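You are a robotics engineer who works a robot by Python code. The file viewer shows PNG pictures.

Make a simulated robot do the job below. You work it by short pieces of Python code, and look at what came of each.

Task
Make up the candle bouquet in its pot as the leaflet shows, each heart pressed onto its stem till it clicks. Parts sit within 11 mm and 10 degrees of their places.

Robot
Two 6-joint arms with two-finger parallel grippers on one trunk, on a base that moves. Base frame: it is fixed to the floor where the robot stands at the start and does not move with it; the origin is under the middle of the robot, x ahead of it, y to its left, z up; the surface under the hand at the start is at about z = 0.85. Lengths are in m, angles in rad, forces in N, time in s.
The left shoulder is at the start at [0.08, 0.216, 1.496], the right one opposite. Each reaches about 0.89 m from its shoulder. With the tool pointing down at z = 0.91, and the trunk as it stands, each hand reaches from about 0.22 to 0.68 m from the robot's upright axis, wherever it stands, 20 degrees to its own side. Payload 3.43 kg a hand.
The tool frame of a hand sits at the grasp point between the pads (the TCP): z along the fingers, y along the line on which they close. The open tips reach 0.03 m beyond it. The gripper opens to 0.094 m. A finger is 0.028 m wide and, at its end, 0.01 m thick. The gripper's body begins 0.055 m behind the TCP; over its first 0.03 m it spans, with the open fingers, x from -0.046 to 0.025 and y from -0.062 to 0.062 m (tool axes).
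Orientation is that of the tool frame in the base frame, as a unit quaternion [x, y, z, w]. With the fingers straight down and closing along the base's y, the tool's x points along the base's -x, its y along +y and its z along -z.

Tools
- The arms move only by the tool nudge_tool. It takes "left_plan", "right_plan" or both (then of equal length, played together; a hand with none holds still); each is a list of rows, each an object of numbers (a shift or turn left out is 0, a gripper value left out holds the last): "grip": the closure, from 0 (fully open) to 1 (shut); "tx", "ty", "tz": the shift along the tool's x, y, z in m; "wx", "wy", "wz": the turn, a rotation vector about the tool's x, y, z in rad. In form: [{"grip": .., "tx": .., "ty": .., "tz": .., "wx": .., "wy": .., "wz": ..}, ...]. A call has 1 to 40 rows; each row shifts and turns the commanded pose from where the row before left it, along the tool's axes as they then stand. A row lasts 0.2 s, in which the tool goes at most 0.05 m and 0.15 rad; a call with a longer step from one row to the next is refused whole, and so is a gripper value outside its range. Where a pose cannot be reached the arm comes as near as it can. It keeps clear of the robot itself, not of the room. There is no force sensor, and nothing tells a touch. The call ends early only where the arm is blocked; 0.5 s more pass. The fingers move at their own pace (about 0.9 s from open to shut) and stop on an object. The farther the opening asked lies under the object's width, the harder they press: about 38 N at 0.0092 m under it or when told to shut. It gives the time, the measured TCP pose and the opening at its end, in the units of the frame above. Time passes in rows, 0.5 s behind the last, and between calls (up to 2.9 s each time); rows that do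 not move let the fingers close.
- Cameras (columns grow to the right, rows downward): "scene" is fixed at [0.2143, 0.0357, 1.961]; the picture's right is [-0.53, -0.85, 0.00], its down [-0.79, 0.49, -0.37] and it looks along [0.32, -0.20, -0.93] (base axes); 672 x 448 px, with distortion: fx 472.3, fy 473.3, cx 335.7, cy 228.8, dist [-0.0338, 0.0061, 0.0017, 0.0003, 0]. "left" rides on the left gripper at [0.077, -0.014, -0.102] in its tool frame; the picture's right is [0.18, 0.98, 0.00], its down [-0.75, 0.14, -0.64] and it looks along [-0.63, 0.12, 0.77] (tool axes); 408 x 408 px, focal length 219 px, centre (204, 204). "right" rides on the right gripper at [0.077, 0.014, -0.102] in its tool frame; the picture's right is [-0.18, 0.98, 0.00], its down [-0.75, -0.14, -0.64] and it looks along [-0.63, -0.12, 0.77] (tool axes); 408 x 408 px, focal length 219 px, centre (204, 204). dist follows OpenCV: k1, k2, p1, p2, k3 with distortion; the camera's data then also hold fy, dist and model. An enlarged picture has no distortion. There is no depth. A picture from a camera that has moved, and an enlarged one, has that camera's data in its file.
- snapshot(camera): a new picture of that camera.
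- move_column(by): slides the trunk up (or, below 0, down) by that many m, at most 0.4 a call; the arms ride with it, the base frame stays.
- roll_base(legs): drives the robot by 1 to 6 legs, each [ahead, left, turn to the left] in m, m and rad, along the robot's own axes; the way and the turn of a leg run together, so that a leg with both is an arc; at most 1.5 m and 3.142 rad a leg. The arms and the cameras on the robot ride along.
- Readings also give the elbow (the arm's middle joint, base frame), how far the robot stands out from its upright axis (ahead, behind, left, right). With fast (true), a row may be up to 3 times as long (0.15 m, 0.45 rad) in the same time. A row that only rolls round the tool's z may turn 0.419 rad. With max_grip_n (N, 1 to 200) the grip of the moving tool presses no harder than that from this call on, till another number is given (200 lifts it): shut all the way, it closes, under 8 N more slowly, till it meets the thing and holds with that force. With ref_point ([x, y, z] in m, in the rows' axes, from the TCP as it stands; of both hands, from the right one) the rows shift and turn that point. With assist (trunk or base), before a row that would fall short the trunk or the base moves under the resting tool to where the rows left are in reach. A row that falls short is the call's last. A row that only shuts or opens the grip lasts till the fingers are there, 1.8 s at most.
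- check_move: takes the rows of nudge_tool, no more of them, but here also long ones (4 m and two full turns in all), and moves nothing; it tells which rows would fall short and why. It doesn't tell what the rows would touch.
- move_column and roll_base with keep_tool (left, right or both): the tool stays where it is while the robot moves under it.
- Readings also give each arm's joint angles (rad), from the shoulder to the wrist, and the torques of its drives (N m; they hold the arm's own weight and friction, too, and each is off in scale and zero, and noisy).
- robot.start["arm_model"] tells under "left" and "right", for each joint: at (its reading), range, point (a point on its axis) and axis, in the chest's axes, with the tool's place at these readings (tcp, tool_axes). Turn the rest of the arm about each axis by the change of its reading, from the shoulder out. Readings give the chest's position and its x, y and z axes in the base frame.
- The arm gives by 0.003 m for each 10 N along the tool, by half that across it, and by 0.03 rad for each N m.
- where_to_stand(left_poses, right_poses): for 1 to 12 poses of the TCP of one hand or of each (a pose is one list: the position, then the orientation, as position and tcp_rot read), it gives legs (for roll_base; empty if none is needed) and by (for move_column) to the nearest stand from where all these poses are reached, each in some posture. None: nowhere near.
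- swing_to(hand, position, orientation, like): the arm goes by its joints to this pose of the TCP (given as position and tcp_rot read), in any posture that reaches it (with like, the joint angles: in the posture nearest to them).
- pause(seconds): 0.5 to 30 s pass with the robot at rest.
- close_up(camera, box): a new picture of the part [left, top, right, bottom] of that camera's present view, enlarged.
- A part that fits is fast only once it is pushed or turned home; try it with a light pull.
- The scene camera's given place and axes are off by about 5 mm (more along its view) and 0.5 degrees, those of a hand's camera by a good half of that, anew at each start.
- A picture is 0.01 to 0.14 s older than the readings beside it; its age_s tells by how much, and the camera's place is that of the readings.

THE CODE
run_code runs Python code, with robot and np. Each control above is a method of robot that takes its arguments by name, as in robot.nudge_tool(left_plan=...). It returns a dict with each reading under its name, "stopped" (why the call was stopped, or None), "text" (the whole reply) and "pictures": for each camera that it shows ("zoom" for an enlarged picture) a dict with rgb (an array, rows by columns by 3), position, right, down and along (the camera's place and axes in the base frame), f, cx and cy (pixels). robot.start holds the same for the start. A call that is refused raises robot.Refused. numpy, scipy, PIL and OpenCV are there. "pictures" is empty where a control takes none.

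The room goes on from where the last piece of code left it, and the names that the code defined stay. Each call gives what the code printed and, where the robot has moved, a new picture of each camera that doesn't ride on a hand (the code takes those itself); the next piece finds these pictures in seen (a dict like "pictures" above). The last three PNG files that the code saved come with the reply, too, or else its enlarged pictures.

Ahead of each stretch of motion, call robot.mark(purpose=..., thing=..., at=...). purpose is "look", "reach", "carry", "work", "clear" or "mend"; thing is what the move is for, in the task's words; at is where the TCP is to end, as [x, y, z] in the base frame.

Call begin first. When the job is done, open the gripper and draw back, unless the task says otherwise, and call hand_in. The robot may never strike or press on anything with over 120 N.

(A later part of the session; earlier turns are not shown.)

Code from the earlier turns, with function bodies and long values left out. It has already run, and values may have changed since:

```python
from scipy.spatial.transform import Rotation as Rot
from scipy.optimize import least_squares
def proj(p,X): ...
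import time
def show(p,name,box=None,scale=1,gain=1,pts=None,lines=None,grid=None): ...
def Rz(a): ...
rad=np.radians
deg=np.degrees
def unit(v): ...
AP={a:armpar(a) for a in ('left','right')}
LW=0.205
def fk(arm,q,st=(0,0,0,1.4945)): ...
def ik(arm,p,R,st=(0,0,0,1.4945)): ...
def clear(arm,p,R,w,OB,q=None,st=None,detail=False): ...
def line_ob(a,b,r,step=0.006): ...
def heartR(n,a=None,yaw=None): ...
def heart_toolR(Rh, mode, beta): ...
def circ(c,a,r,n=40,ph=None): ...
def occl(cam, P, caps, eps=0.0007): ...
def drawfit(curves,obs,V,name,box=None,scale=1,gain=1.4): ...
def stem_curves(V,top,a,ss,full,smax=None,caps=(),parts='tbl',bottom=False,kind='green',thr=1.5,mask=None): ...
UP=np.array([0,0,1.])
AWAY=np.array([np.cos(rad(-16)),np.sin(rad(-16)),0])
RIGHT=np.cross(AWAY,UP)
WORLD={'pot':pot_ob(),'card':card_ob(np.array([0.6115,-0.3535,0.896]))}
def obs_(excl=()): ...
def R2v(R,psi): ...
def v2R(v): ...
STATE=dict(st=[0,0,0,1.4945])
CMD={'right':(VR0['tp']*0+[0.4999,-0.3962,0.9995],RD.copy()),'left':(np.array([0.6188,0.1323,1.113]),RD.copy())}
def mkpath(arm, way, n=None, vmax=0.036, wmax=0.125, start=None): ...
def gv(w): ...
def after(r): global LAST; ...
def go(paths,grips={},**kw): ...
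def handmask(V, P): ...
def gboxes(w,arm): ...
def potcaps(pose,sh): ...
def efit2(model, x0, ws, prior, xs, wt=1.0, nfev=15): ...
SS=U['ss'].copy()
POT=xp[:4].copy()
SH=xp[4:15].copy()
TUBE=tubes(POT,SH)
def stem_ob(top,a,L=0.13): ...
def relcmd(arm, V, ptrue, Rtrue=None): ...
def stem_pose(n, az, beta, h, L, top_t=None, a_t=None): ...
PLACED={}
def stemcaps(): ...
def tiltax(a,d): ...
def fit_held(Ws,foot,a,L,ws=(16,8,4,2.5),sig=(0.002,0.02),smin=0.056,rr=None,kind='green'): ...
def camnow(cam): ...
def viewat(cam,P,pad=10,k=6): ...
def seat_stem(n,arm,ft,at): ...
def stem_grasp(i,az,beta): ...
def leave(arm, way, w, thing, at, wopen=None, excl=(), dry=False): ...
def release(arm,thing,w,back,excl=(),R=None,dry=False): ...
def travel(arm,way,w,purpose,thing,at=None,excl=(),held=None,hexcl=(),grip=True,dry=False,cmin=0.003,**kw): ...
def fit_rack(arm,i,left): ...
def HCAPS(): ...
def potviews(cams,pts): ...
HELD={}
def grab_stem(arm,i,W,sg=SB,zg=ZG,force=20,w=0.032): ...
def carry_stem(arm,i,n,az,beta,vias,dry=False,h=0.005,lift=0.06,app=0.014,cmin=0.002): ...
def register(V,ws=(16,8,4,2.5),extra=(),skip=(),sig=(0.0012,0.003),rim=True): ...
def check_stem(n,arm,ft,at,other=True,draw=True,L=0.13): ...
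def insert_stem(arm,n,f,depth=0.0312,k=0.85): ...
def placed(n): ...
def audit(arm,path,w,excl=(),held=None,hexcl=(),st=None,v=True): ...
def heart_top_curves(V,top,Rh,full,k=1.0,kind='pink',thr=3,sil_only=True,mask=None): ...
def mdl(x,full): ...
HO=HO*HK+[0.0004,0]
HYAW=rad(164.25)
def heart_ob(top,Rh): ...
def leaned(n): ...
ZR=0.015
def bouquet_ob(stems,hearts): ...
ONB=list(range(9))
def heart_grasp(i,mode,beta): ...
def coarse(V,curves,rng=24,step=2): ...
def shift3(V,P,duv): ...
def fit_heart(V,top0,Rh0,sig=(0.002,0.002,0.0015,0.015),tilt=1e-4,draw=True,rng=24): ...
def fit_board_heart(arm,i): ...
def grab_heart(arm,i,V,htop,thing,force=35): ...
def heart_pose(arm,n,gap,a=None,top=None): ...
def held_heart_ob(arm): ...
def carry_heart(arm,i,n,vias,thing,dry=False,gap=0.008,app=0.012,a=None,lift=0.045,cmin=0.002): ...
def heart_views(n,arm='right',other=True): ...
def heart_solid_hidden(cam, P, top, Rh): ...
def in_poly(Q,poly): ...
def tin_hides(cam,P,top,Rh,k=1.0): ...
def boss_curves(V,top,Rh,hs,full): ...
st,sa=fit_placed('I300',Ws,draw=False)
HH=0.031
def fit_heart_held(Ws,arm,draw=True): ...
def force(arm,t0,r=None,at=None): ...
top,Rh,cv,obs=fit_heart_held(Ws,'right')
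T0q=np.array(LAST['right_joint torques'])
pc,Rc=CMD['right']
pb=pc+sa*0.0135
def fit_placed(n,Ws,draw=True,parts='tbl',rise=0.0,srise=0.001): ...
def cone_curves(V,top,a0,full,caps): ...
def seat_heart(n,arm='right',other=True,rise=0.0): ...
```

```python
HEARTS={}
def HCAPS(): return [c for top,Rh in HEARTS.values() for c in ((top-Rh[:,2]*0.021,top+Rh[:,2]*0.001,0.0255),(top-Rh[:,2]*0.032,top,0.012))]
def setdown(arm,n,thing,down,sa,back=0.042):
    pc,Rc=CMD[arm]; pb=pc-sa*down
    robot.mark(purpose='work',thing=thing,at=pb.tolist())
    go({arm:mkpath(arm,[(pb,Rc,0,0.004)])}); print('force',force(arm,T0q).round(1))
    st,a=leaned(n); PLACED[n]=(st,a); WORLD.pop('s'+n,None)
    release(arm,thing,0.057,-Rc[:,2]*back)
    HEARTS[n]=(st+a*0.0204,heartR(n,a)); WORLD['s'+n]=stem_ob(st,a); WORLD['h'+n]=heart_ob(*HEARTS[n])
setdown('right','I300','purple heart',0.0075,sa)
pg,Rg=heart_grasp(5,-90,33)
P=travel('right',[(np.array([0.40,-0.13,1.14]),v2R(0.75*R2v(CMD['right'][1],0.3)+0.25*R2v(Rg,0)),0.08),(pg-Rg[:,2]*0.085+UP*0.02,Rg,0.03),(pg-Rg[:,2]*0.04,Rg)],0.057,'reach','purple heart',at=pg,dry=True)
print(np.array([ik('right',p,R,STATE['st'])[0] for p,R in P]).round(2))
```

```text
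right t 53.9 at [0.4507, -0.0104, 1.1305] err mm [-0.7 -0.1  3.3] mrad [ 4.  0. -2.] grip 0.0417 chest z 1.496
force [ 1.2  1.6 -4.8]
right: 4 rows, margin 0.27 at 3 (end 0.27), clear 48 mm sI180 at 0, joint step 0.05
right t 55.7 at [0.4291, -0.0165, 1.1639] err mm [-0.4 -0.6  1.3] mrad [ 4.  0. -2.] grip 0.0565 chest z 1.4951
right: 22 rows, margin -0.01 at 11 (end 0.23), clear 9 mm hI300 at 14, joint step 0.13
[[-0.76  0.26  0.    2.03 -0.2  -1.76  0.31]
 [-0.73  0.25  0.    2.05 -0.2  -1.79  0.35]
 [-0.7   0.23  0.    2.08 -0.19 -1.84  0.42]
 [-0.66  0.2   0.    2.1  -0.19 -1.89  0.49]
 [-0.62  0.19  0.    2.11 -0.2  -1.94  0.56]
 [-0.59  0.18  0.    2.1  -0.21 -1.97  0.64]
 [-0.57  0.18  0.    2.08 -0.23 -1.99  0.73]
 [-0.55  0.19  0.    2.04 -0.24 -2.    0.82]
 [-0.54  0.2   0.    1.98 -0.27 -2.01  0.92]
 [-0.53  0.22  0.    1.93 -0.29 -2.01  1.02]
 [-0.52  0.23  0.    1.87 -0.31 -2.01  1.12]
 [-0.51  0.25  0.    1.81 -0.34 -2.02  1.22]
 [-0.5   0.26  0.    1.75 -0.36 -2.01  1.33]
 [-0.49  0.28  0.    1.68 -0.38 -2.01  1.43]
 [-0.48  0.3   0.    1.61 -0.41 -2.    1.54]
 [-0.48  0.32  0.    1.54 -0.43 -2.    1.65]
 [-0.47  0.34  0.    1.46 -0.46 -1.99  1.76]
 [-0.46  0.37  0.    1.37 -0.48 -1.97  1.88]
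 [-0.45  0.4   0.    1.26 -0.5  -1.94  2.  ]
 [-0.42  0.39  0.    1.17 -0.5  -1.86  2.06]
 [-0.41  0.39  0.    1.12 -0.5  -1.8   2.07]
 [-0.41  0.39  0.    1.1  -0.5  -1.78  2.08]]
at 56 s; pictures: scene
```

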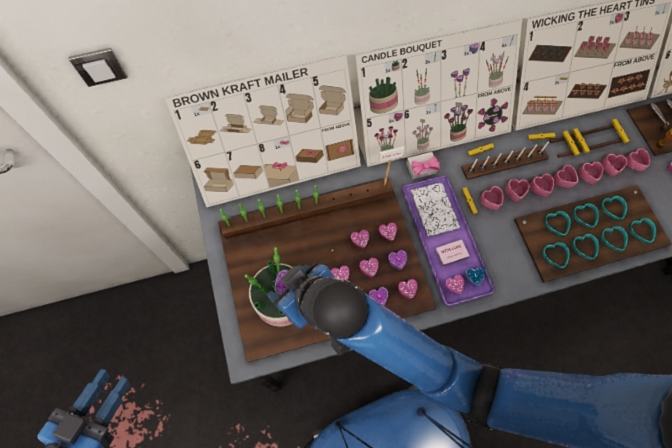

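```python
def key6(arm,p,R):
    st=STATE['st']; S=np.array([st[0],st[1],0])+Rz(st[2])@AP[arm]['S']; W=p-R[:,2]*LW-S; return np.r_[p,R2v(R,np.arctan2(W[1],W[0]))]
def otherhand_ob(arm):
    o='left' if arm=='right' else 'right'; p,R=CMD[o]; C,H=gboxes(LAST[o+'_grip_width'],o); pts=[]
    for c,h in zip(C,H): pts+=[[*(R@(c+h*np.array([i,j,k]))+p),0.004] for i in (-1,0,1) for j in (-1,0,1) for k in (-1,0,1)]
    q,_=ik(o,p,R,STATE['st']); _,_,S,E,W=fk(o,q,STATE['st'])
    return np.r_[np.array(pts),line_ob(E,W,0.06,0.03),line_ob(S,E,0.07,0.03)]
def bend(arm,A,B,w,excl=(),held=None,mg=0.14,cl=0.03,n=13,hcl=0.022):
    a,b=key6(arm,*A),key6(arm,*B); OB=np.r_[obs_(excl),otherhand_ob(arm)]; st=STATE['st']
    mid=(a[:3]+b[:3])/2; OB=OB[np.linalg.norm(OB[:,:3]-mid,axis=1)<np.linalg.norm(a[:3]-b[:3])/2+0.33]
    _,ii=np.unique(np.round(OB[:,:3]/0.009).astype(int),axis=0,return_index=True); OB=OB[ii]; OB[:,3]+=0.002
    from scipy.spatial import cKDTree
    tree=cKDTree(OB[:,:3]); ts=np.linspace(0,1,n+2)[1:-1]; H=None if held is None else held[::3]
    def ev(k):
        p,R=k[:3],v2R(k[3:]); q,m=ik(arm,p,R,st); near=OB[np.linalg.norm(OB[:,:3]-(p-R[:,2]*0.09),axis=1)<0.26]
        c=clear(arm,p,R,w,near,q,st) if len(near) else 0.1
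        h=0.1
        if H is not None: d,j=tree.query(H[:,:3]@R.T+p); h=(d-OB[j,3]-H[:,3]).min()
        return m,c,h
    e0,e1=np.array(ev(a)),np.array(ev(b)); want=np.array([mg,cl,hcl])
    lim=[np.minimum(want,np.minimum(e0+want*t*4,e1+want*(1-t)*4)) for t in ts]
    for l in lim: l[0]=min(mg,max(min(e0[0],e1[0]),0.08))
    def cur(x,t): return a+(b-a)*t+3*(1-t)**2*t*x[:6]+3*(1-t)*t*t*x[6:]
    sc=np.r_[[0.1]*3,[0.45]*3,[0.1]*3,[0.45]*3]
    def res(x):
        r=[np.maximum(l-np.array(ev(cur(x,t))),0)/[0.03,0.004,0.004] for t,l in zip(ts,lim)]
        return np.r_[np.ravel(r),x/sc]
    best=None
    out=unit((mid-POT[:3])*[1,1,0])*0.08
    for x0 in (np.zeros(12),np.r_[out,0,0,0,out,0,0,0],np.r_[0,0,0.07,0,0,0,0,0,0.07,0,0,0]):
        s=least_squares(res,x0+1e-3,x_scale=sc*0.3,max_nfev=14,diff_step=1e-3,ftol=0.01)
        if best is None or s.cost<best.cost: best=s
        if best.cost<0.8: break
    print('bend cost',round(best.cost,2),best.x.round(2))
    return [(k[:3],v2R(k[3:]),0.1) for k in (cur(best.x,t) for t in (0.15,0.32,0.5,0.68,0.85))]
def reach_heart(arm,i,mode,beta,thing,dry=False):
    pg,Rg=heart_grasp(i,mode,beta); B=(pg-Rg[:,2]*0.065,Rg)
    return travel(arm,bend(arm,CMD[arm],B,0.057)+[(*B,0.02),(pg-Rg[:,2]*0.04,Rg)],0.057,'reach',thing,at=pg,dry=dry)
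t=time.time(); P=reach_heart('right',5,-90,33,'purple heart',dry=True); print(time.time()-t); print(np.array([p for p,_ in P]))
```

```text
bend cost 1.43 [-0.07 -0.04  0.11  0.19 -0.26  0.02 -0.03 -0.03 -0.02  0.04 -0.18  0.03]
right: 21 rows, margin 0.14 at 8 (end 0.23), clear 17 mm bh5 at 20, joint step 0.13
6.794135808944702
[[ 0.4274 -0.0205  1.1631]
 [ 0.422  -0.032   1.1641]
 [ 0.4138 -0.0499  1.1652]
 [ 0.4069 -0.0686  1.1626]
 [ 0.4021 -0.0862  1.1562]
 [ 0.399  -0.1029  1.1467]
 [ 0.3976 -0.1184  1.1349]
 [ 0.3977 -0.1329  1.121 ]
 [ 0.3989 -0.1465  1.1056]
 [ 0.401  -0.1591  1.0897]
 [ 0.4041 -0.1709  1.0731]
 [ 0.4078 -0.1818  1.0562]
 [ 0.412  -0.1921  1.0399]
 [ 0.4166 -0.2016  1.0241]
 [ 0.4215 -0.2104  1.009 ]
 [ 0.4266 -0.2186  0.995 ]
 [ 0.4317 -0.2263  0.9825]
 [ 0.4368 -0.2333  0.9716]
 [ 0.4414 -0.2401  0.9611]
 [ 0.4404 -0.2504  0.9449]
 [ 0.4392 -0.2546  0.9381]]
at 56 s; pictures: none, as the robot has not moved
```

```python
def runpath(arm,P,w,purpose,thing,at,grip=True):
    robot.mark(purpose=purpose,thing=thing,at=np.asarray(at).tolist()); return go({arm:P},{arm:gv(w)} if grip else {})
runpath('right',P,0.057,'reach','purple heart',heart_grasp(5,-90,33)[0])
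V,htop,Rh=fit_board_heart('right',5)
def check_placed(ns,stems=()):
    Ws=potviews(['left','scene'],[HEARTS[n][0]+d*0.03 for n in ns for d in (UP,AWAY,-AWAY,RIGHT,-RIGHT)]+[PLACED[n][0] for n in stems])
    for n in stems: PLACED[n]=fit_placed(n,Ws,draw=False); WORLD['s'+n]=stem_ob(*PLACED[n])
    ls=[]
    for n in ns:
        top0,Rh0=HEARTS[n]; oth=[c for m,(t_,R_) in HEARTS.items() if m!=n for c in [(t_-R_[:,2]*0.021,t_,0.0235)]]
        foot=top0-Rh0[:,2]*0.1504
        def pose(x):
            R=Rot.from_rotvec(Rh0@x).as_matrix()@Rh0; return foot+R[:,2]*0.1504,R
        def mdl(x,full): return heart_top_curves(Ws[1],*pose(x),full,mask=lambda P:~occl(Ws[1]['position'],P,oth))
        best=None
        d=shift3(Ws[1],top0,coarse(Ws[1],mdl(np.zeros(3),True),16,1)); x0=np.r_[(Rh0.T@np.cross(Rh0[:,2],d))[:2]/0.15,0]
        x,sd,obs=efit2(mdl,x0,(5,3,2),lambda x:x/[0.05,0.05,0.3],1e-3,wt=0.7)
        HEARTS[n]=pose(x); top,R=HEARTS[n]; T,aT=TUBE[n]; WORLD['h'+n]=heart_ob(top,R); PLACED[n]=(foot+R[:,2]*0.13,R[:,2]); WORLD['s'+n]=stem_ob(*PLACED[n])
        e=heartR(n,aT).T@Rot.from_matrix(R@heartR(n,aT).T).as_rotvec()
        print('>>',n,'off nominal mm',round(np.linalg.norm(top-T-aT*0.1202)*1000,1),'tilt deg',round(deg(np.linalg.norm(e[:2])),1),'turn deg',round(deg(e[2]),1))
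        ls.append(np.c_[np.r_[HO,HO[:1]],np.zeros(len(HO)+1)]@R.T+top)
    show(Ws[0],'b.png',gain=1.3,scale=1.0,lines=[proj(Ws[0],l) for l in ls],pts=[proj(Ws[0],PLACED[n][0]) for n in stems]); show(Ws[1],'c.png',gain=1.3,scale=1.5,lines=[proj(Ws[1],l) for l in ls],pts=[proj(Ws[1],PLACED[n][0]) for n in stems])
    return Ws
_=check_placed(['I300'],['I60','I180'])
```

```text
right t 60.3 at [0.4383, -0.2544, 0.9377] err mm [-0.9  0.2 -0.4] mrad [ 4. -1. -0.] grip 0.0565 chest z 1.4951
n 55 of 60 median 0.29 inl 0.95
heart off [ 1.6 -0.1  0.8 -5.   0.   0. ] [0.11 0.26 0.18 5.45 0.1  0.1 ]
n 529 of 920 median 0.27 inl 0.88
left pose fix [ 1.4  0.1  1.1  0.2 -0.4 -0.5]
n 564 of 1040 median 0.2 inl 0.99
scene pose fix [-1.   0.8  1.   0.1  0.1  0.2]
n 226 of 496 median 0.16 inl 1.0
I60 top above mouth 99.7 side [ 3.02 -2.83 -0.5 ] lean deg 2.02 sd [0.1  0.11 0.19 2.01 1.54]
n 243 of 496 median 0.27 inl 0.91
I180 top above mouth 99.8 side [ 0.88  4.02 -0.5 ] lean deg 2.03 sd [0.08 0.1  0.12 1.44 1.48]
n 56 of 60 median 0.3 inl 1.0
>> I300 off nominal mm 5.0 tilt deg 1.9 turn deg -0.2
at 60 s; pictures: scene, a.png, b.png, c.png
```

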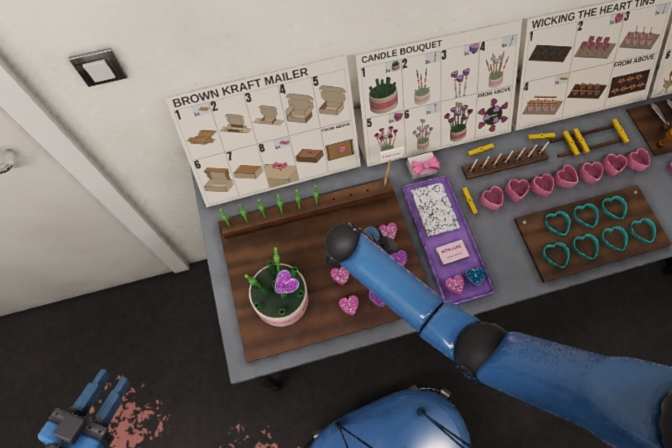

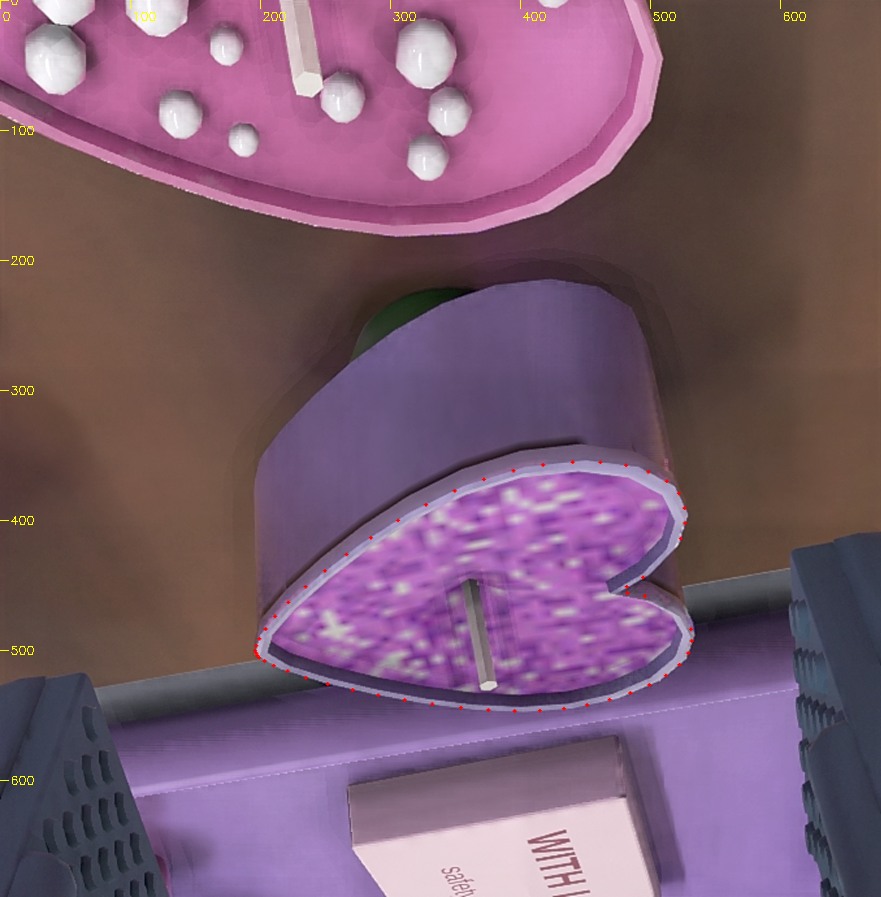

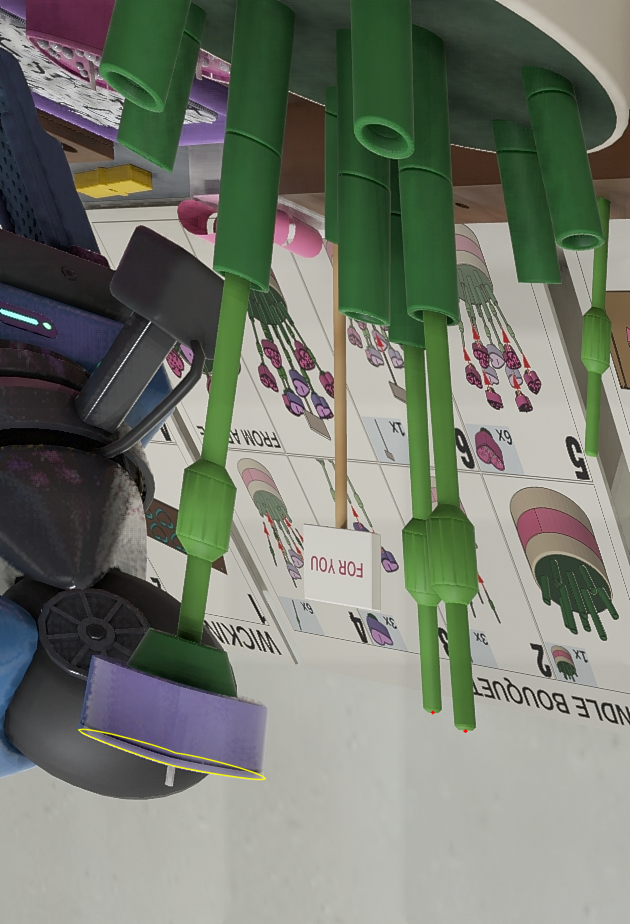

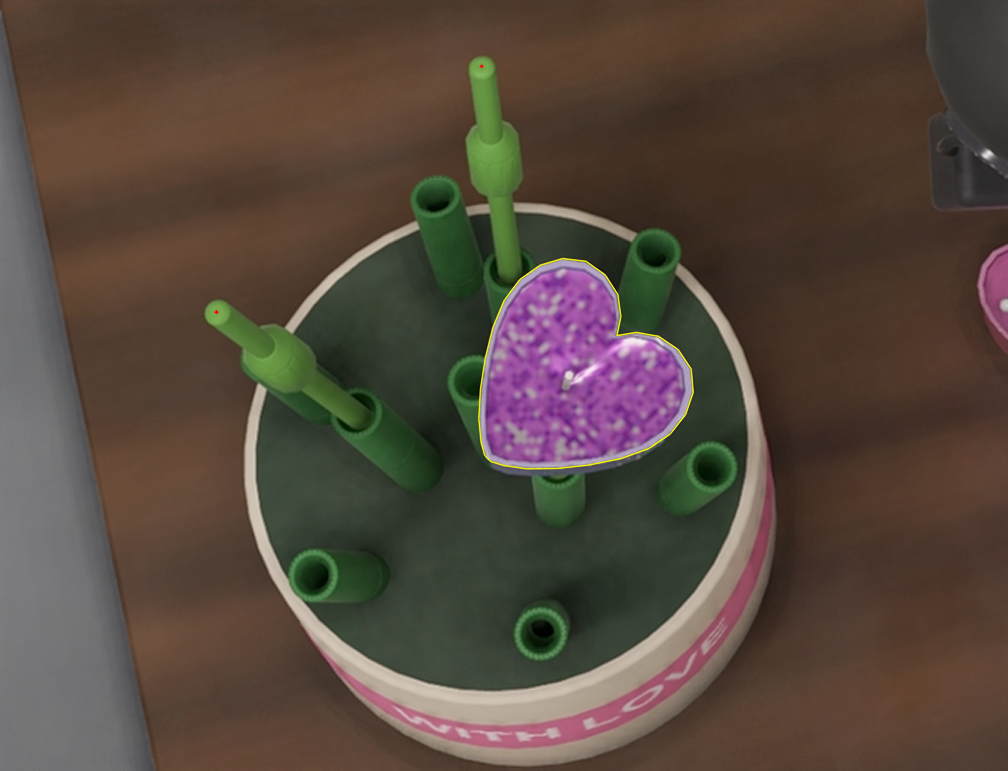

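```python
def grab_heart(arm,i,V,htop,thing,force=35):
    pg=htop-V['tR'][:,2]*ZR; pc,Rc=relcmd(arm,V,pg)
    P=mkpath(arm,[(pc-Rc[:,2]*0.022,Rc,0.01),(pc,Rc,0,0.015)]); m,c=audit(arm,P,0.057); assert c>0.002 and m>0
    robot.mark(purpose='reach',thing=thing,at=pc.tolist())
    r=go({arm:P+[P[-1]]},{arm:[gv(0.057)]*len(P)+[1.0]},max_grip_n=force)
    assert 0.040<r[arm+'_grip_width']<0.044
    HELD[arm]=(np.array([-0.0003,-0.0001,ZR]),V['tR'].T@Rz(HYAW))
def carry_heart(arm,i,n,gap=0.006,app=0.013,lift=0.035,**kw):
    p1,R1=heart_pose(arm,n,gap); p0,R0=CMD[arm]; aS=PLACED[n][1]; A=(p0+UP*lift,R0); B=(p1+aS*app,R1); H=held_heart_ob(arm)
    way=[(*A,0.02,0.03)]+bend(arm,A,B,0.043,excl=['bh%d'%i],held=H,**kw)+[(*B,0.008),(p1,R1,0,0.01)]
    P=mkpath(arm,way); audit(arm,P,0.043,excl=['bh%d'%i],held=H); return P,p1-aS*(gap+0.0106)
grab_heart('right',5,V,htop,'purple heart')
P,at_=carry_heart('right',5,'I60'); print(np.array([np.r_[p,ik('right',p,R,STATE['st'])[0]] for p,R in P]).round(2))
```

```text
right: 4 rows, margin 0.24 at 0 (end 0.34), clear 5 mm bh5 at 2, joint step 0.04
right t 62.7 at [0.4329, -0.2744, 0.9042] err mm [-1.5  1.4  0.2] mrad [3. 2. 2.] grip 0.0417 chest z 1.4951
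bend cost 0.75 [ 0.02 -0.04  0.02  0.1   0.   -0.01  0.04 -0.09  0.04  0.14 -0.11 -0.01]
right: 15 rows, margin 0.09 at 10.5 (end 0.12), clear 18 mm bh8 at 0, joint step 0.12
 held: 26 27 27 29 34 39 50 59 70 81 92 103 116 129 130 117 105 90 75 60 46 33 25 16 14 13 11sI60 8sI60 6sI60
[[ 0.43 -0.28  0.91 -0.37  0.37  0.    1.03 -0.5  -1.69  2.08]
 [ 0.44 -0.28  0.93 -0.37  0.36  0.    1.12 -0.51 -1.75  2.05]
 [ 0.44 -0.27  0.96 -0.37  0.36  0.    1.22 -0.49 -1.81  1.95]
 [ 0.46 -0.25  0.99 -0.38  0.37  0.    1.31 -0.45 -1.85  1.83]
 [ 0.47 -0.24  1.01 -0.39  0.39  0.    1.38 -0.43 -1.87  1.72]
 [ 0.49 -0.22  1.04 -0.4   0.41  0.    1.43 -0.4  -1.89  1.62]
 [ 0.5  -0.21  1.06 -0.42  0.44  0.    1.47 -0.38 -1.9   1.53]
 [ 0.51 -0.18  1.09 -0.45  0.48  0.    1.49 -0.37 -1.91  1.45]
 [ 0.52 -0.16  1.11 -0.49  0.51  0.    1.49 -0.37 -1.91  1.38]
 [ 0.53 -0.13  1.12 -0.54  0.55  0.    1.48 -0.38 -1.91  1.32]
 [ 0.53 -0.1   1.14 -0.59  0.59  0.    1.45 -0.39 -1.91  1.27]
 [ 0.53 -0.07  1.15 -0.65  0.64  0.    1.41 -0.41 -1.92  1.23]
 [ 0.53 -0.04  1.16 -0.69  0.68  0.    1.36 -0.43 -1.91  1.21]
 [ 0.53 -0.03  1.16 -0.71  0.69  0.    1.33 -0.43 -1.9   1.21]
 [ 0.53 -0.03  1.15 -0.71  0.68  0.    1.32 -0.43 -1.88  1.22]]
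at 63 s; pictures: scene
```

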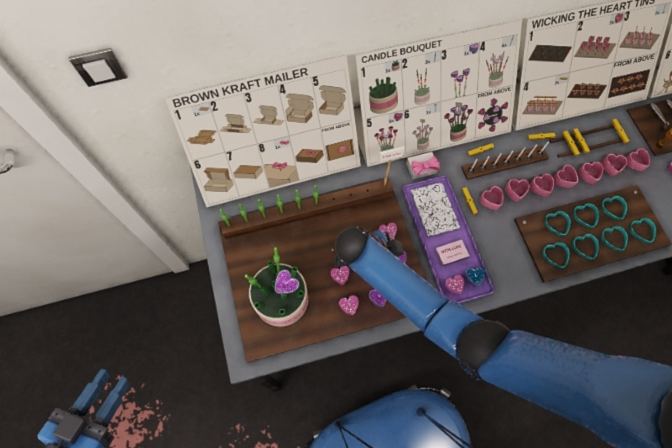

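```python
runpath('right',P,0,'carry','purple heart',at_,grip=False); WORLD.pop('bh5'); ONB.remove(5)
def aim_heart(n,arm='right',other=True):
    global T0q
    Ws=heart_views(n,arm,other); top,Rh,cv,obs=fit_heart_held(Ws,arm)
    HEARTS['_']=(top,Rh)
    try: st,sa=fit_placed(n,Ws,draw=False)
    finally: del HEARTS['_']
    print('stem top moved',((st-PLACED[n][0])*1000).round(1))
    PLACED[n]=(st,sa); HELD[arm]=(Ws[0]['tR'].T@(top-Ws[0]['tp']),Ws[0]['tR'].T@Rh)
    c=top-Rh[:,2]*HH; d=c-st; gap=d@sa; side=d-sa*gap
    print('>> gap',round(gap*1000,1),'side',(side*1000).round(2),'angle',deg(np.cross(Rh[:,2],sa)).round(2),'turn',deg(Rot.from_matrix(Rh@heartR(n,sa).T).as_rotvec()@sa).round(1))
    for V,nm in zip(Ws,('a.png','b.png')):
        q=proj(V,st-sa*0.012); s=V['f']/np.linalg.norm(st-V['position'])*0.055
        show(V,nm,box=[q[0]-s*0.8,q[1]-s,q[0]+s*0.8,q[1]+s],scale=400/s,gain=1.5,pts=np.concatenate([proj(c_[0],c_[1])[o[2]] for c_,o in zip(cv,obs) if c_[0] is V]+[proj(V,circ(st-sa*0.0006,sa,0.0027,12)[0])]+[proj(c_[0],c_[1]) for c_ in cone_curves(V,st,sa,False,[])]))
    T0q=np.array(LAST[arm+'_joint torques']); return gap,side,sa,top
aim=aim_heart('I60')
```

```text
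right t 66.2 at [0.5312, -0.0302, 1.1491] err mm [-0.5 -1.7 -0.1] mrad [ 5. -1.  1.] grip 0.0417 chest z 1.4951
n 221 of 1040 median 0.43 inl 0.99
right pose fix [ 0.1 -0.3 -0.9  2.   1.8 -0.2]
n 526 of 920 median 0.28 inl 0.88
left pose fix [ 1.3  0.1  1.1  0.2 -0.5 -0.3]
n 69 of 168 median 0.14 inl 0.97
held heart fix [ 0.4  0.9  0.8 -1.5  3.9] sd [0.2 0.2 0.1 9.3 7.1]
n 220 of 496 median 0.33 inl 0.99
I60 top above mouth 99.7 side [ 2.99 -2.89 -0.5 ] lean deg 2.01 sd [0.14 0.2  0.18 2.97 2.25]
stem top moved [-0.  -0.1  0. ]
>> gap 6.8 side [-0.19  0.31  0.06] angle [-0.66  0.11  0.08] turn 0.1
at 66 s; pictures: scene, a.png, b.png
```

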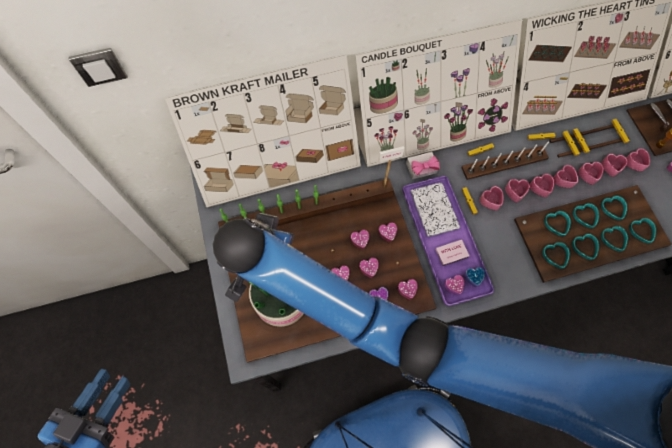

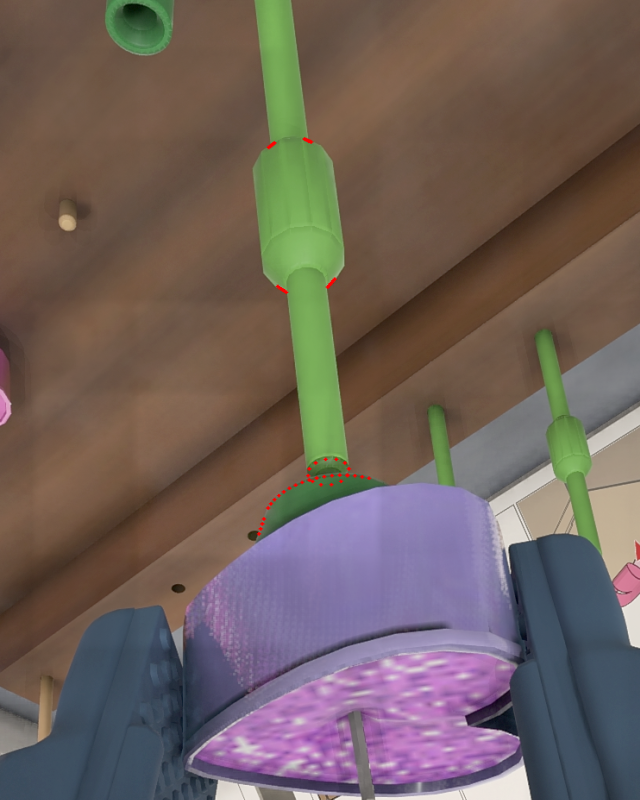

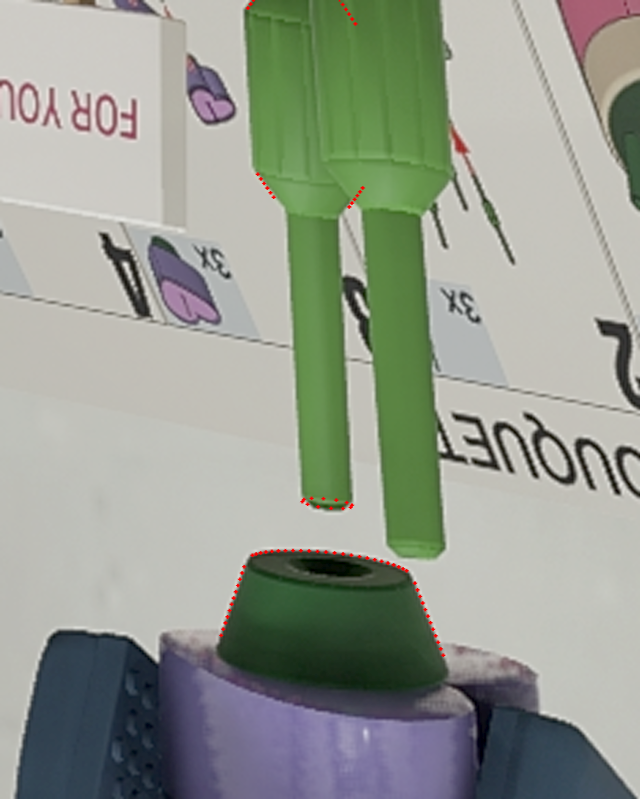

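```python
def press_heart(n,aim,thing,arm='right',over=0.0075):
    gap,side,sa,top=aim; assert np.linalg.norm(side)<0.004 and gap>0.002
    T,aT=TUBE[n]; lean=PLACED[n][0]-T; lean=lean-aT*(lean@aT)
    pc,Rc=CMD[arm]; pa=pc-side*0.85-sa*(gap-0.001); pm_=pa-sa*0.005; pb=pa-sa*(0.0116+over)-lean*0.35
    robot.mark(purpose='work',thing=thing,at=(pb+sa*over).tolist())
    go({arm:mkpath(arm,[(pa,Rc,0.001,0.005),(pm_,Rc,0.002,0.004),(pb,Rc,0,0.004)])}); F=force(arm,T0q,at=top); print('force',F.round(1),'along',round(-F@sa,1))
    return seat_heart(n,arm)
def pull_heart(n,aim,arm='right',up=0.0105):
    sa=aim[2]; pc,Rc=CMD[arm]
    go({arm:mkpath(arm,[(pc+sa*up,Rc,0,0.005)])}); print('force',force(arm,T0q,at=aim[3]).round(1))
    return seat_heart(n,arm,rise=0.003)
def depth(o): Ws,top,Rh,st,sa=o; return (st-(top-Rh[:,2]*HH))@sa
o=press_heart('I60',aim,'purple heart')
if depth(o)>0.0101: o=pull_heart('I60',aim)
```

```text
right t 67.9 at [0.5279, -0.0266, 1.1313] err mm [-0.3 -1.6  6.5] mrad [  3. -12.  -1.] grip 0.0417 chest z 1.4956
force [ -0.3   3.2 -13.4] along 13.6
n 265 of 1040 median 0.47 inl 0.97
right pose fix [-1.2 -0.1 -0.2  0.4  0.5  1.1]
n 518 of 920 median 0.26 inl 0.89
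left pose fix [ 0.7 -0.1  1.4  0.3  0.5 -1.5]
n 45 of 168 median 0.19 inl 0.91
held heart fix [ 0.2 -0.1 -0.2 -0.3  0.6] sd [0.2 0.2 0.1 9.4 7.4]
n 180 of 400 median 0.34 inl 0.98
I60 top above mouth 99.2 side [ 1.37 -0.68 -0.18] lean deg 0.78 sd [0.2  0.27 0.2  3.69 2.85]
>> boss below tip mm 10.55 side [ 0.15 -0.34 -0.05] boss above mouth 88.61 angle [-1.21  0.15  0.13]
right t 69.6 at [0.5294, -0.0277, 1.135] err mm [ 0.1 -1.5 -0.2] mrad [-4. -2.  1.] grip 0.0417 chest z 1.4951
force [ 0.1  2.5 -0.9]
n 250 of 1040 median 0.49 inl 0.96
right pose fix [-0.1 -0.7 -0.3  0.3  0.1  0.1]
n 531 of 920 median 0.3 inl 0.88
left pose fix [ 1.3 -0.3  0.9  0.8 -2.2 -0.8]
n 44 of 168 median 0.31 inl 0.91
held heart fix [ 0.2 -0.1 -0.2 -1.   0. ] sd [0.2 0.2 0.1 9.4 7.4]
n 176 of 400 median 0.33 inl 0.98
I60 top above mouth 102.7 side [ 1.99 -1.24 -0.28] lean deg 1.14 sd [0.2  0.27 0.2  3.65 2.86]
>> boss below tip mm 10.46 side [ 0.12 -0.28 -0.04] boss above mouth 92.22 angle [-0.76 -0.39  0.04]
at 70 s; pictures: scene, a.png, b.png
```

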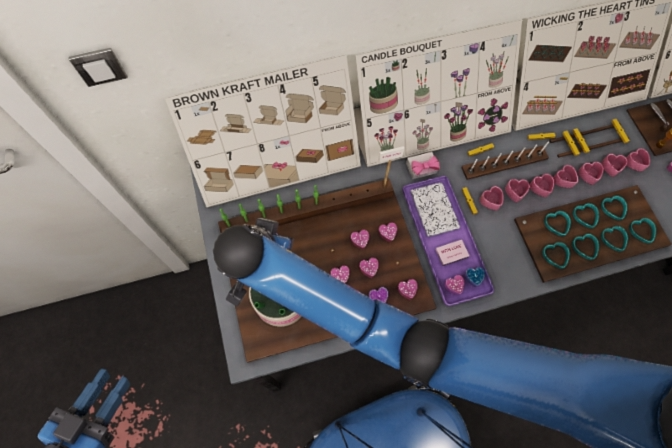

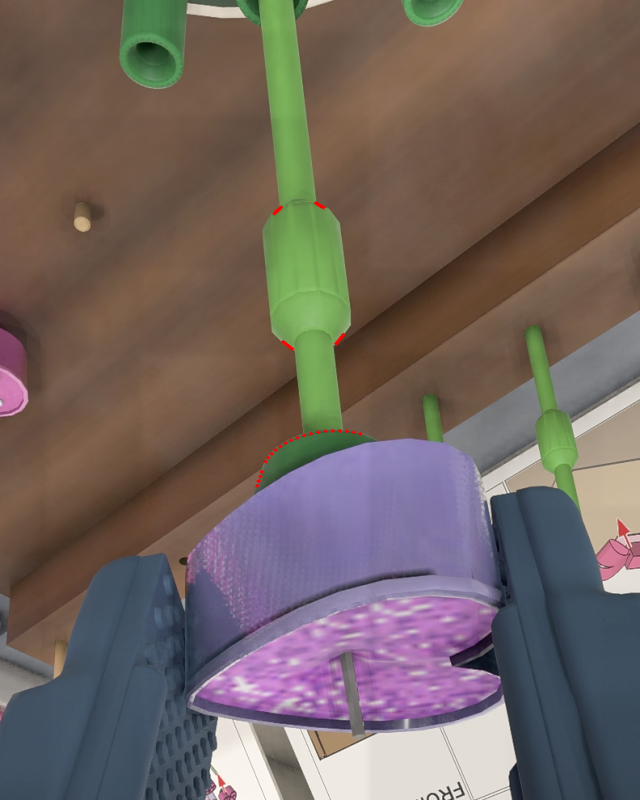

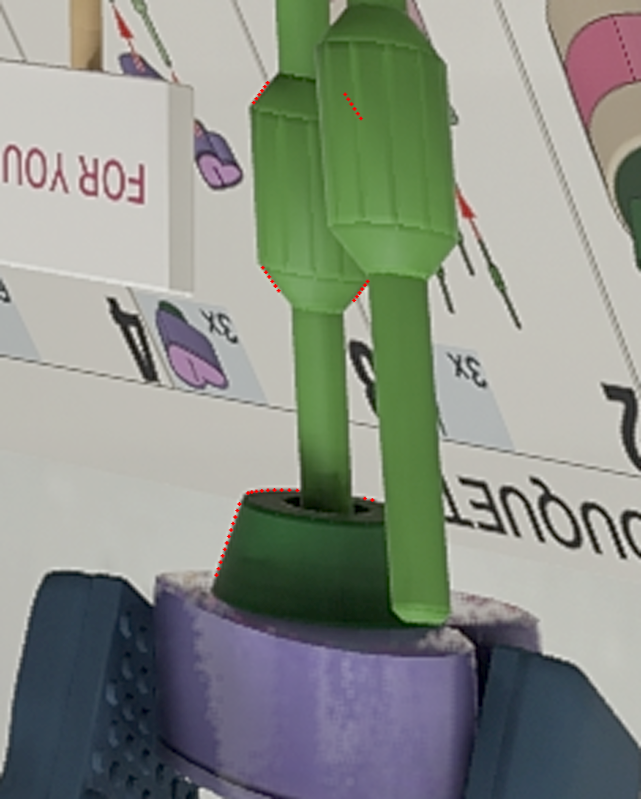

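```python
release('right','purple heart',0.057,-CMD['right'][1][:,2]*0.036,dry=True)
setdown('right','I60','purple heart',0.0048,aim[2],back=0.036)
for mode,b in ((-90,20),(-90,25),(90,10)):
    pg,Rg=heart_grasp(7,mode,b); print(mode,b,end=' '); audit('right',[(pg-Rg[:,2]*0.06,Rg),(pg,Rg),(pg+UP*0.04,Rg)],0.057,excl=['bh7'])
    st,a=PLACED['I180']; R=heart_toolR(heartR('I180',a),mode,rad(b)); p=st+a*0.0204-R[:,2]*ZR; audit('right',[(p,R),(p+a*0.03,R),(p-R[:,2]*0.036,R)],0.057)
P=reach_heart('right',7,-90,22,'purple heart',dry=True); print(np.array([np.r_[p,ik('right',p,R,STATE['st'])[0]] for p,R in P]).round(2))
```

```text
right: 4 rows, margin 0.06 at 3 (end 0.06), clear 25 mm hI300 at 0, joint step 0.03
right t 70.2 at [0.5283, -0.0272, 1.1319] err mm [-0.5 -1.6  1.5] mrad [-6. -1.  0.] grip 0.0417 chest z 1.4952
force [-0.   3.2 -3.3]
right: 4 rows, margin 0.07 at 3 (end 0.07), clear 22 mm hI300 at 0, joint step 0.03
right t 72.0 at [0.5197, -0.0151, 1.1646] err mm [1.1 0.1 1.3] mrad [ 7. -0.  1.] grip 0.0568 chest z 1.4951
-90 20 right: 3 rows, margin 0.10 at 0 (end 0.14), clear 12 mm bh4 at 1, joint step 0.17
right: 3 rows, margin 0.08 at 2 (end 0.08), clear 26 mm sI180 at 0, joint step 0.06
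-90 25 right: 3 rows, margin 0.08 at 0 (end 0.12), clear 4 mm hI300 at 0, joint step 0.16
right: 3 rows, margin 0.12 at 2 (end 0.12), clear 26 mm sI180 at 0, joint step 0.06
90 10 right: 3 rows, margin 0.28 at 0 (end 0.34), clear 12 mm bh4 at 1, joint step 0.20
right: 3 rows, margin 0.12 at 1 (end 0.13), clear 26 mm sI180 at 0, joint step 0.12
bend cost 3.14 [ 0.   -0.05  0.14  0.13 -0.6  -0.08 -0.11 -0.04 -0.03 -0.11 -0.24  0.18]
right: 15 rows, margin 0.07 at 1 (end 0.14), clear 11 mm hI60 at 0, joint step 0.15
[[ 0.52 -0.02  1.17 -0.74  0.67  0.    1.4  -0.45 -1.94  1.23]
 [ 0.51 -0.03  1.17 -0.74  0.62  0.    1.49 -0.47 -1.94  1.26]
 [ 0.5  -0.05  1.17 -0.73  0.54  0.    1.64 -0.49 -1.94  1.3 ]
 [ 0.48 -0.07  1.17 -0.72  0.44  0.    1.78 -0.52 -1.93  1.37]
 [ 0.45 -0.09  1.15 -0.72  0.34  0.    1.87 -0.53 -1.92  1.45]
 [ 0.43 -0.11  1.13 -0.71  0.27  0.    1.92 -0.53 -1.91  1.54]
 [ 0.42 -0.12  1.11 -0.71  0.2   0.    1.92 -0.52 -1.91  1.62]
 [ 0.4  -0.13  1.08 -0.7   0.16  0.    1.9  -0.5  -1.91  1.71]
 [ 0.39 -0.14  1.05 -0.69  0.13  0.    1.85 -0.48 -1.91  1.81]
 [ 0.38 -0.15  1.02 -0.66  0.13  0.    1.77 -0.44 -1.92  1.91]
 [ 0.38 -0.16  1.   -0.63  0.15  0.    1.68 -0.4  -1.92  2.  ]
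 [ 0.38 -0.16  0.98 -0.6   0.19  0.    1.58 -0.36 -1.93  2.09]
 [ 0.38 -0.16  0.97 -0.57  0.24  0.    1.47 -0.32 -1.93  2.17]
 [ 0.38 -0.17  0.95 -0.55  0.24  0.    1.41 -0.31 -1.89  2.19]
 [ 0.38 -0.17  0.94 -0.54  0.23  0.    1.4  -0.31 -1.86  2.2 ]]
at 72 s; pictures: scene
```

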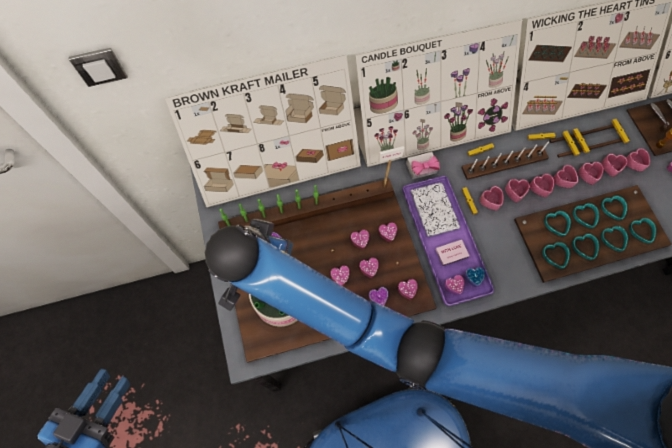

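```python
def rowclear(arm,P,w,keys): 
    print({k:[int(1000*clear(arm,p,R,w,WORLD[k],ik(arm,p,R,STATE['st'])[0],STATE['st'])) for p,R in P] for k in keys})
P=reach_heart('right',7,-90,20,'purple heart',dry=True); rowclear('right',P,0.057,['hI300','hI60','sI180'])
ok=min(clear('right',p,R,0.057,obs_(),ik('right',p,R,STATE['st'])[0],STATE['st']) for p,R in P)>0.008
if ok:
    runpath('right',P,0.057,'reach','purple heart',heart_grasp(7,-90,20)[0])
    V,htop,Rh=fit_board_heart('right',7)
    _=check_placed(['I60'],['I180'])
```

```text
bend cost 3.43 [ 0.02 -0.05  0.15  0.12 -0.57 -0.06 -0.1  -0.1  -0.05 -0.06 -0.22  0.16]
right: 15 rows, margin 0.07 at 1 (end 0.15), clear 11 mm hI60 at 0, joint step 0.15
{'hI300': [25, 32, 47, 56, 61, 65, 49, 39, 41, 39, 30, 25, 31, 27, 27], 'hI60': [11, 16, 19, 27, 42, 64, 88, 99, 113, 116, 105, 87, 70, 64, 64], 'sI180': [57, 69, 89, 112, 130, 131, 131, 133, 134, 129, 119, 101, 85, 86, 88]}
right t 75.3 at [0.3833, -0.1751, 0.9444] err mm [-0.4  0.7  0.8] mrad [4. 5. 3.] grip 0.0568 chest z 1.4951
n 56 of 60 median 0.32 inl 0.96
heart off [ 1.3 -0.4 -0.6  1.1  0.   0. ] [0.09 0.19 0.21 4.49 0.1  0.1 ]
n 521 of 920 median 0.26 inl 0.9
left pose fix [ 1.3 -0.1  0.9  0.6 -2.2 -1.1]
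n 549 of 1040 median 0.23 inl 0.99
scene pose fix [-1.4  0.9  1.9  0.2  0.2  0.1]
n 242 of 496 median 0.24 inl 0.91
I180 top above mouth 99.9 side [ 0.84  4.07 -0.5 ] lean deg 2.04 sd [0.08 0.09 0.12 1.41 1.45]
n 55 of 60 median 0.16 inl 1.0
>> I60 off nominal mm 5.0 tilt deg 1.9 turn deg -0.1
at 75 s; pictures: scene, a.png, b.png, c.png
```

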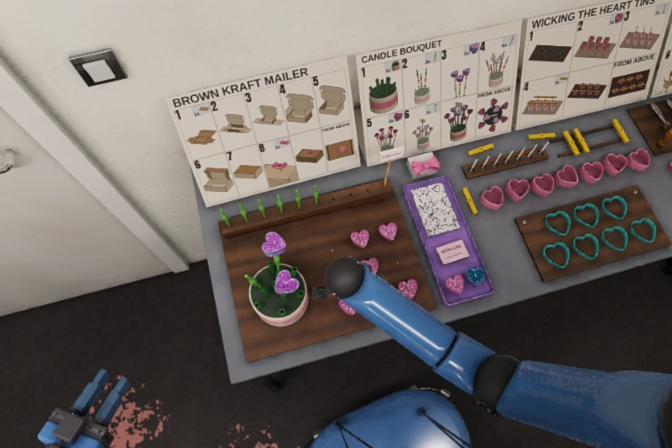

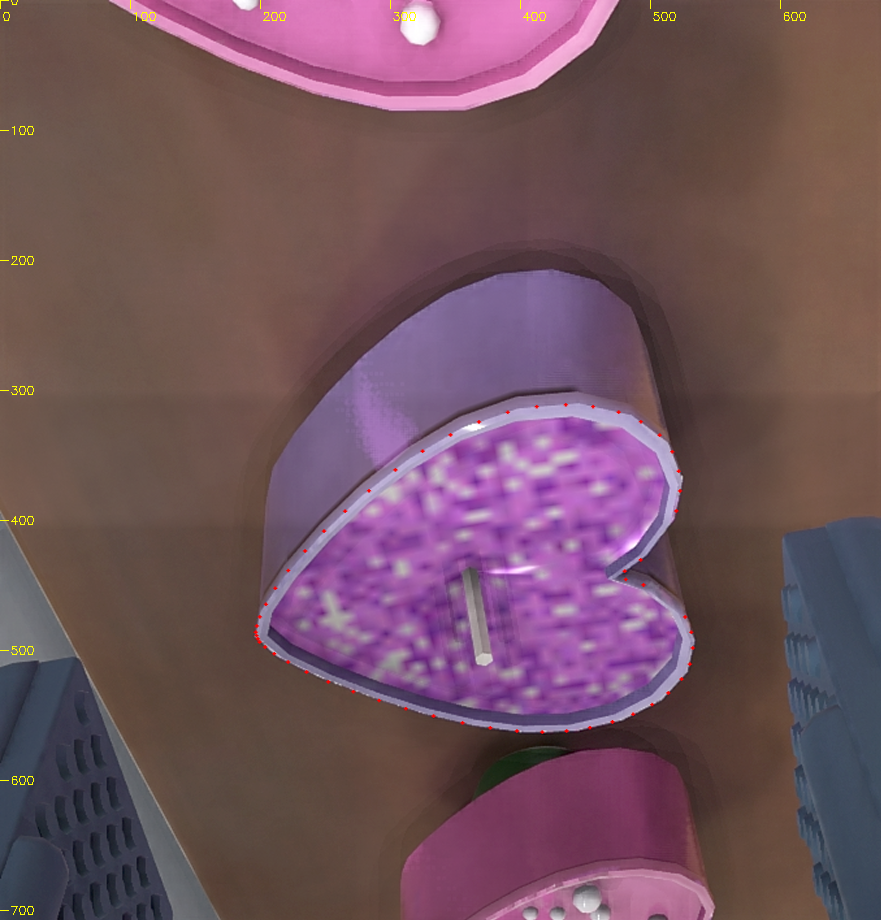

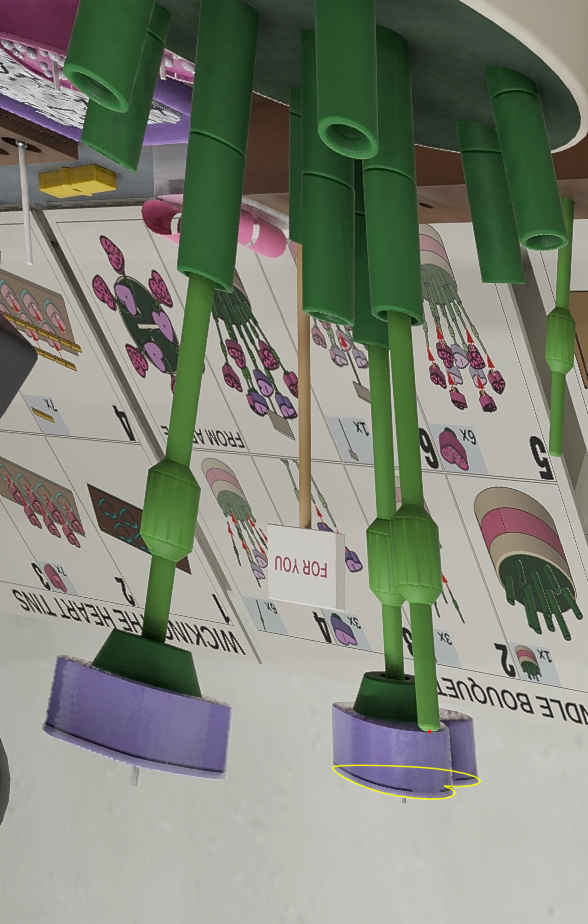

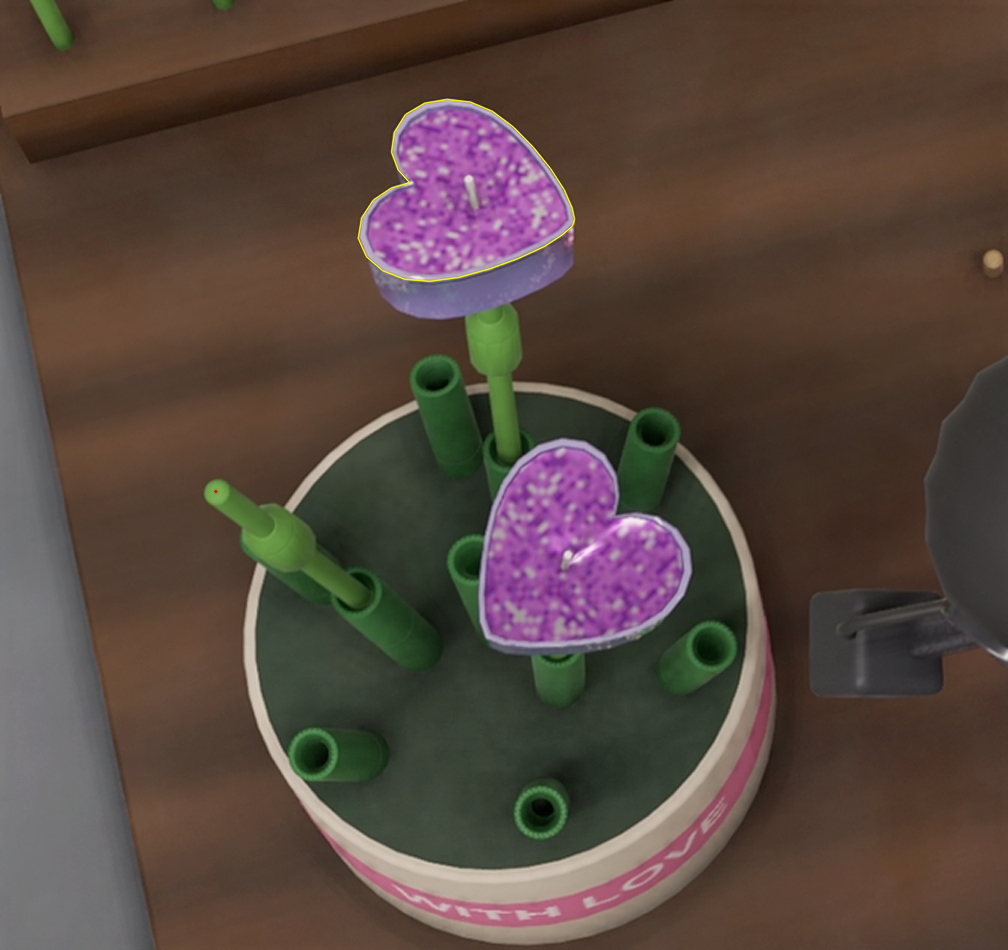

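```python
_=check_placed(['I300','I60']); print(LAST['time_s'])
```

```text
n 530 of 920 median 0.27 inl 0.89
left pose fix [ 1.3 -0.1  1.   0.6 -2.2 -1. ]
n 549 of 1040 median 0.21 inl 0.99
scene pose fix [-1.2  0.8  1.2  0.1  0.2  0.2]
n 56 of 60 median 0.28 inl 1.0
>> I300 off nominal mm 5.0 tilt deg 1.9 turn deg -0.4
n 56 of 60 median 0.24 inl 1.0
>> I60 off nominal mm 5.0 tilt deg 1.9 turn deg -0.1
75.3
at 75 s; pictures: b.png, c.png
```

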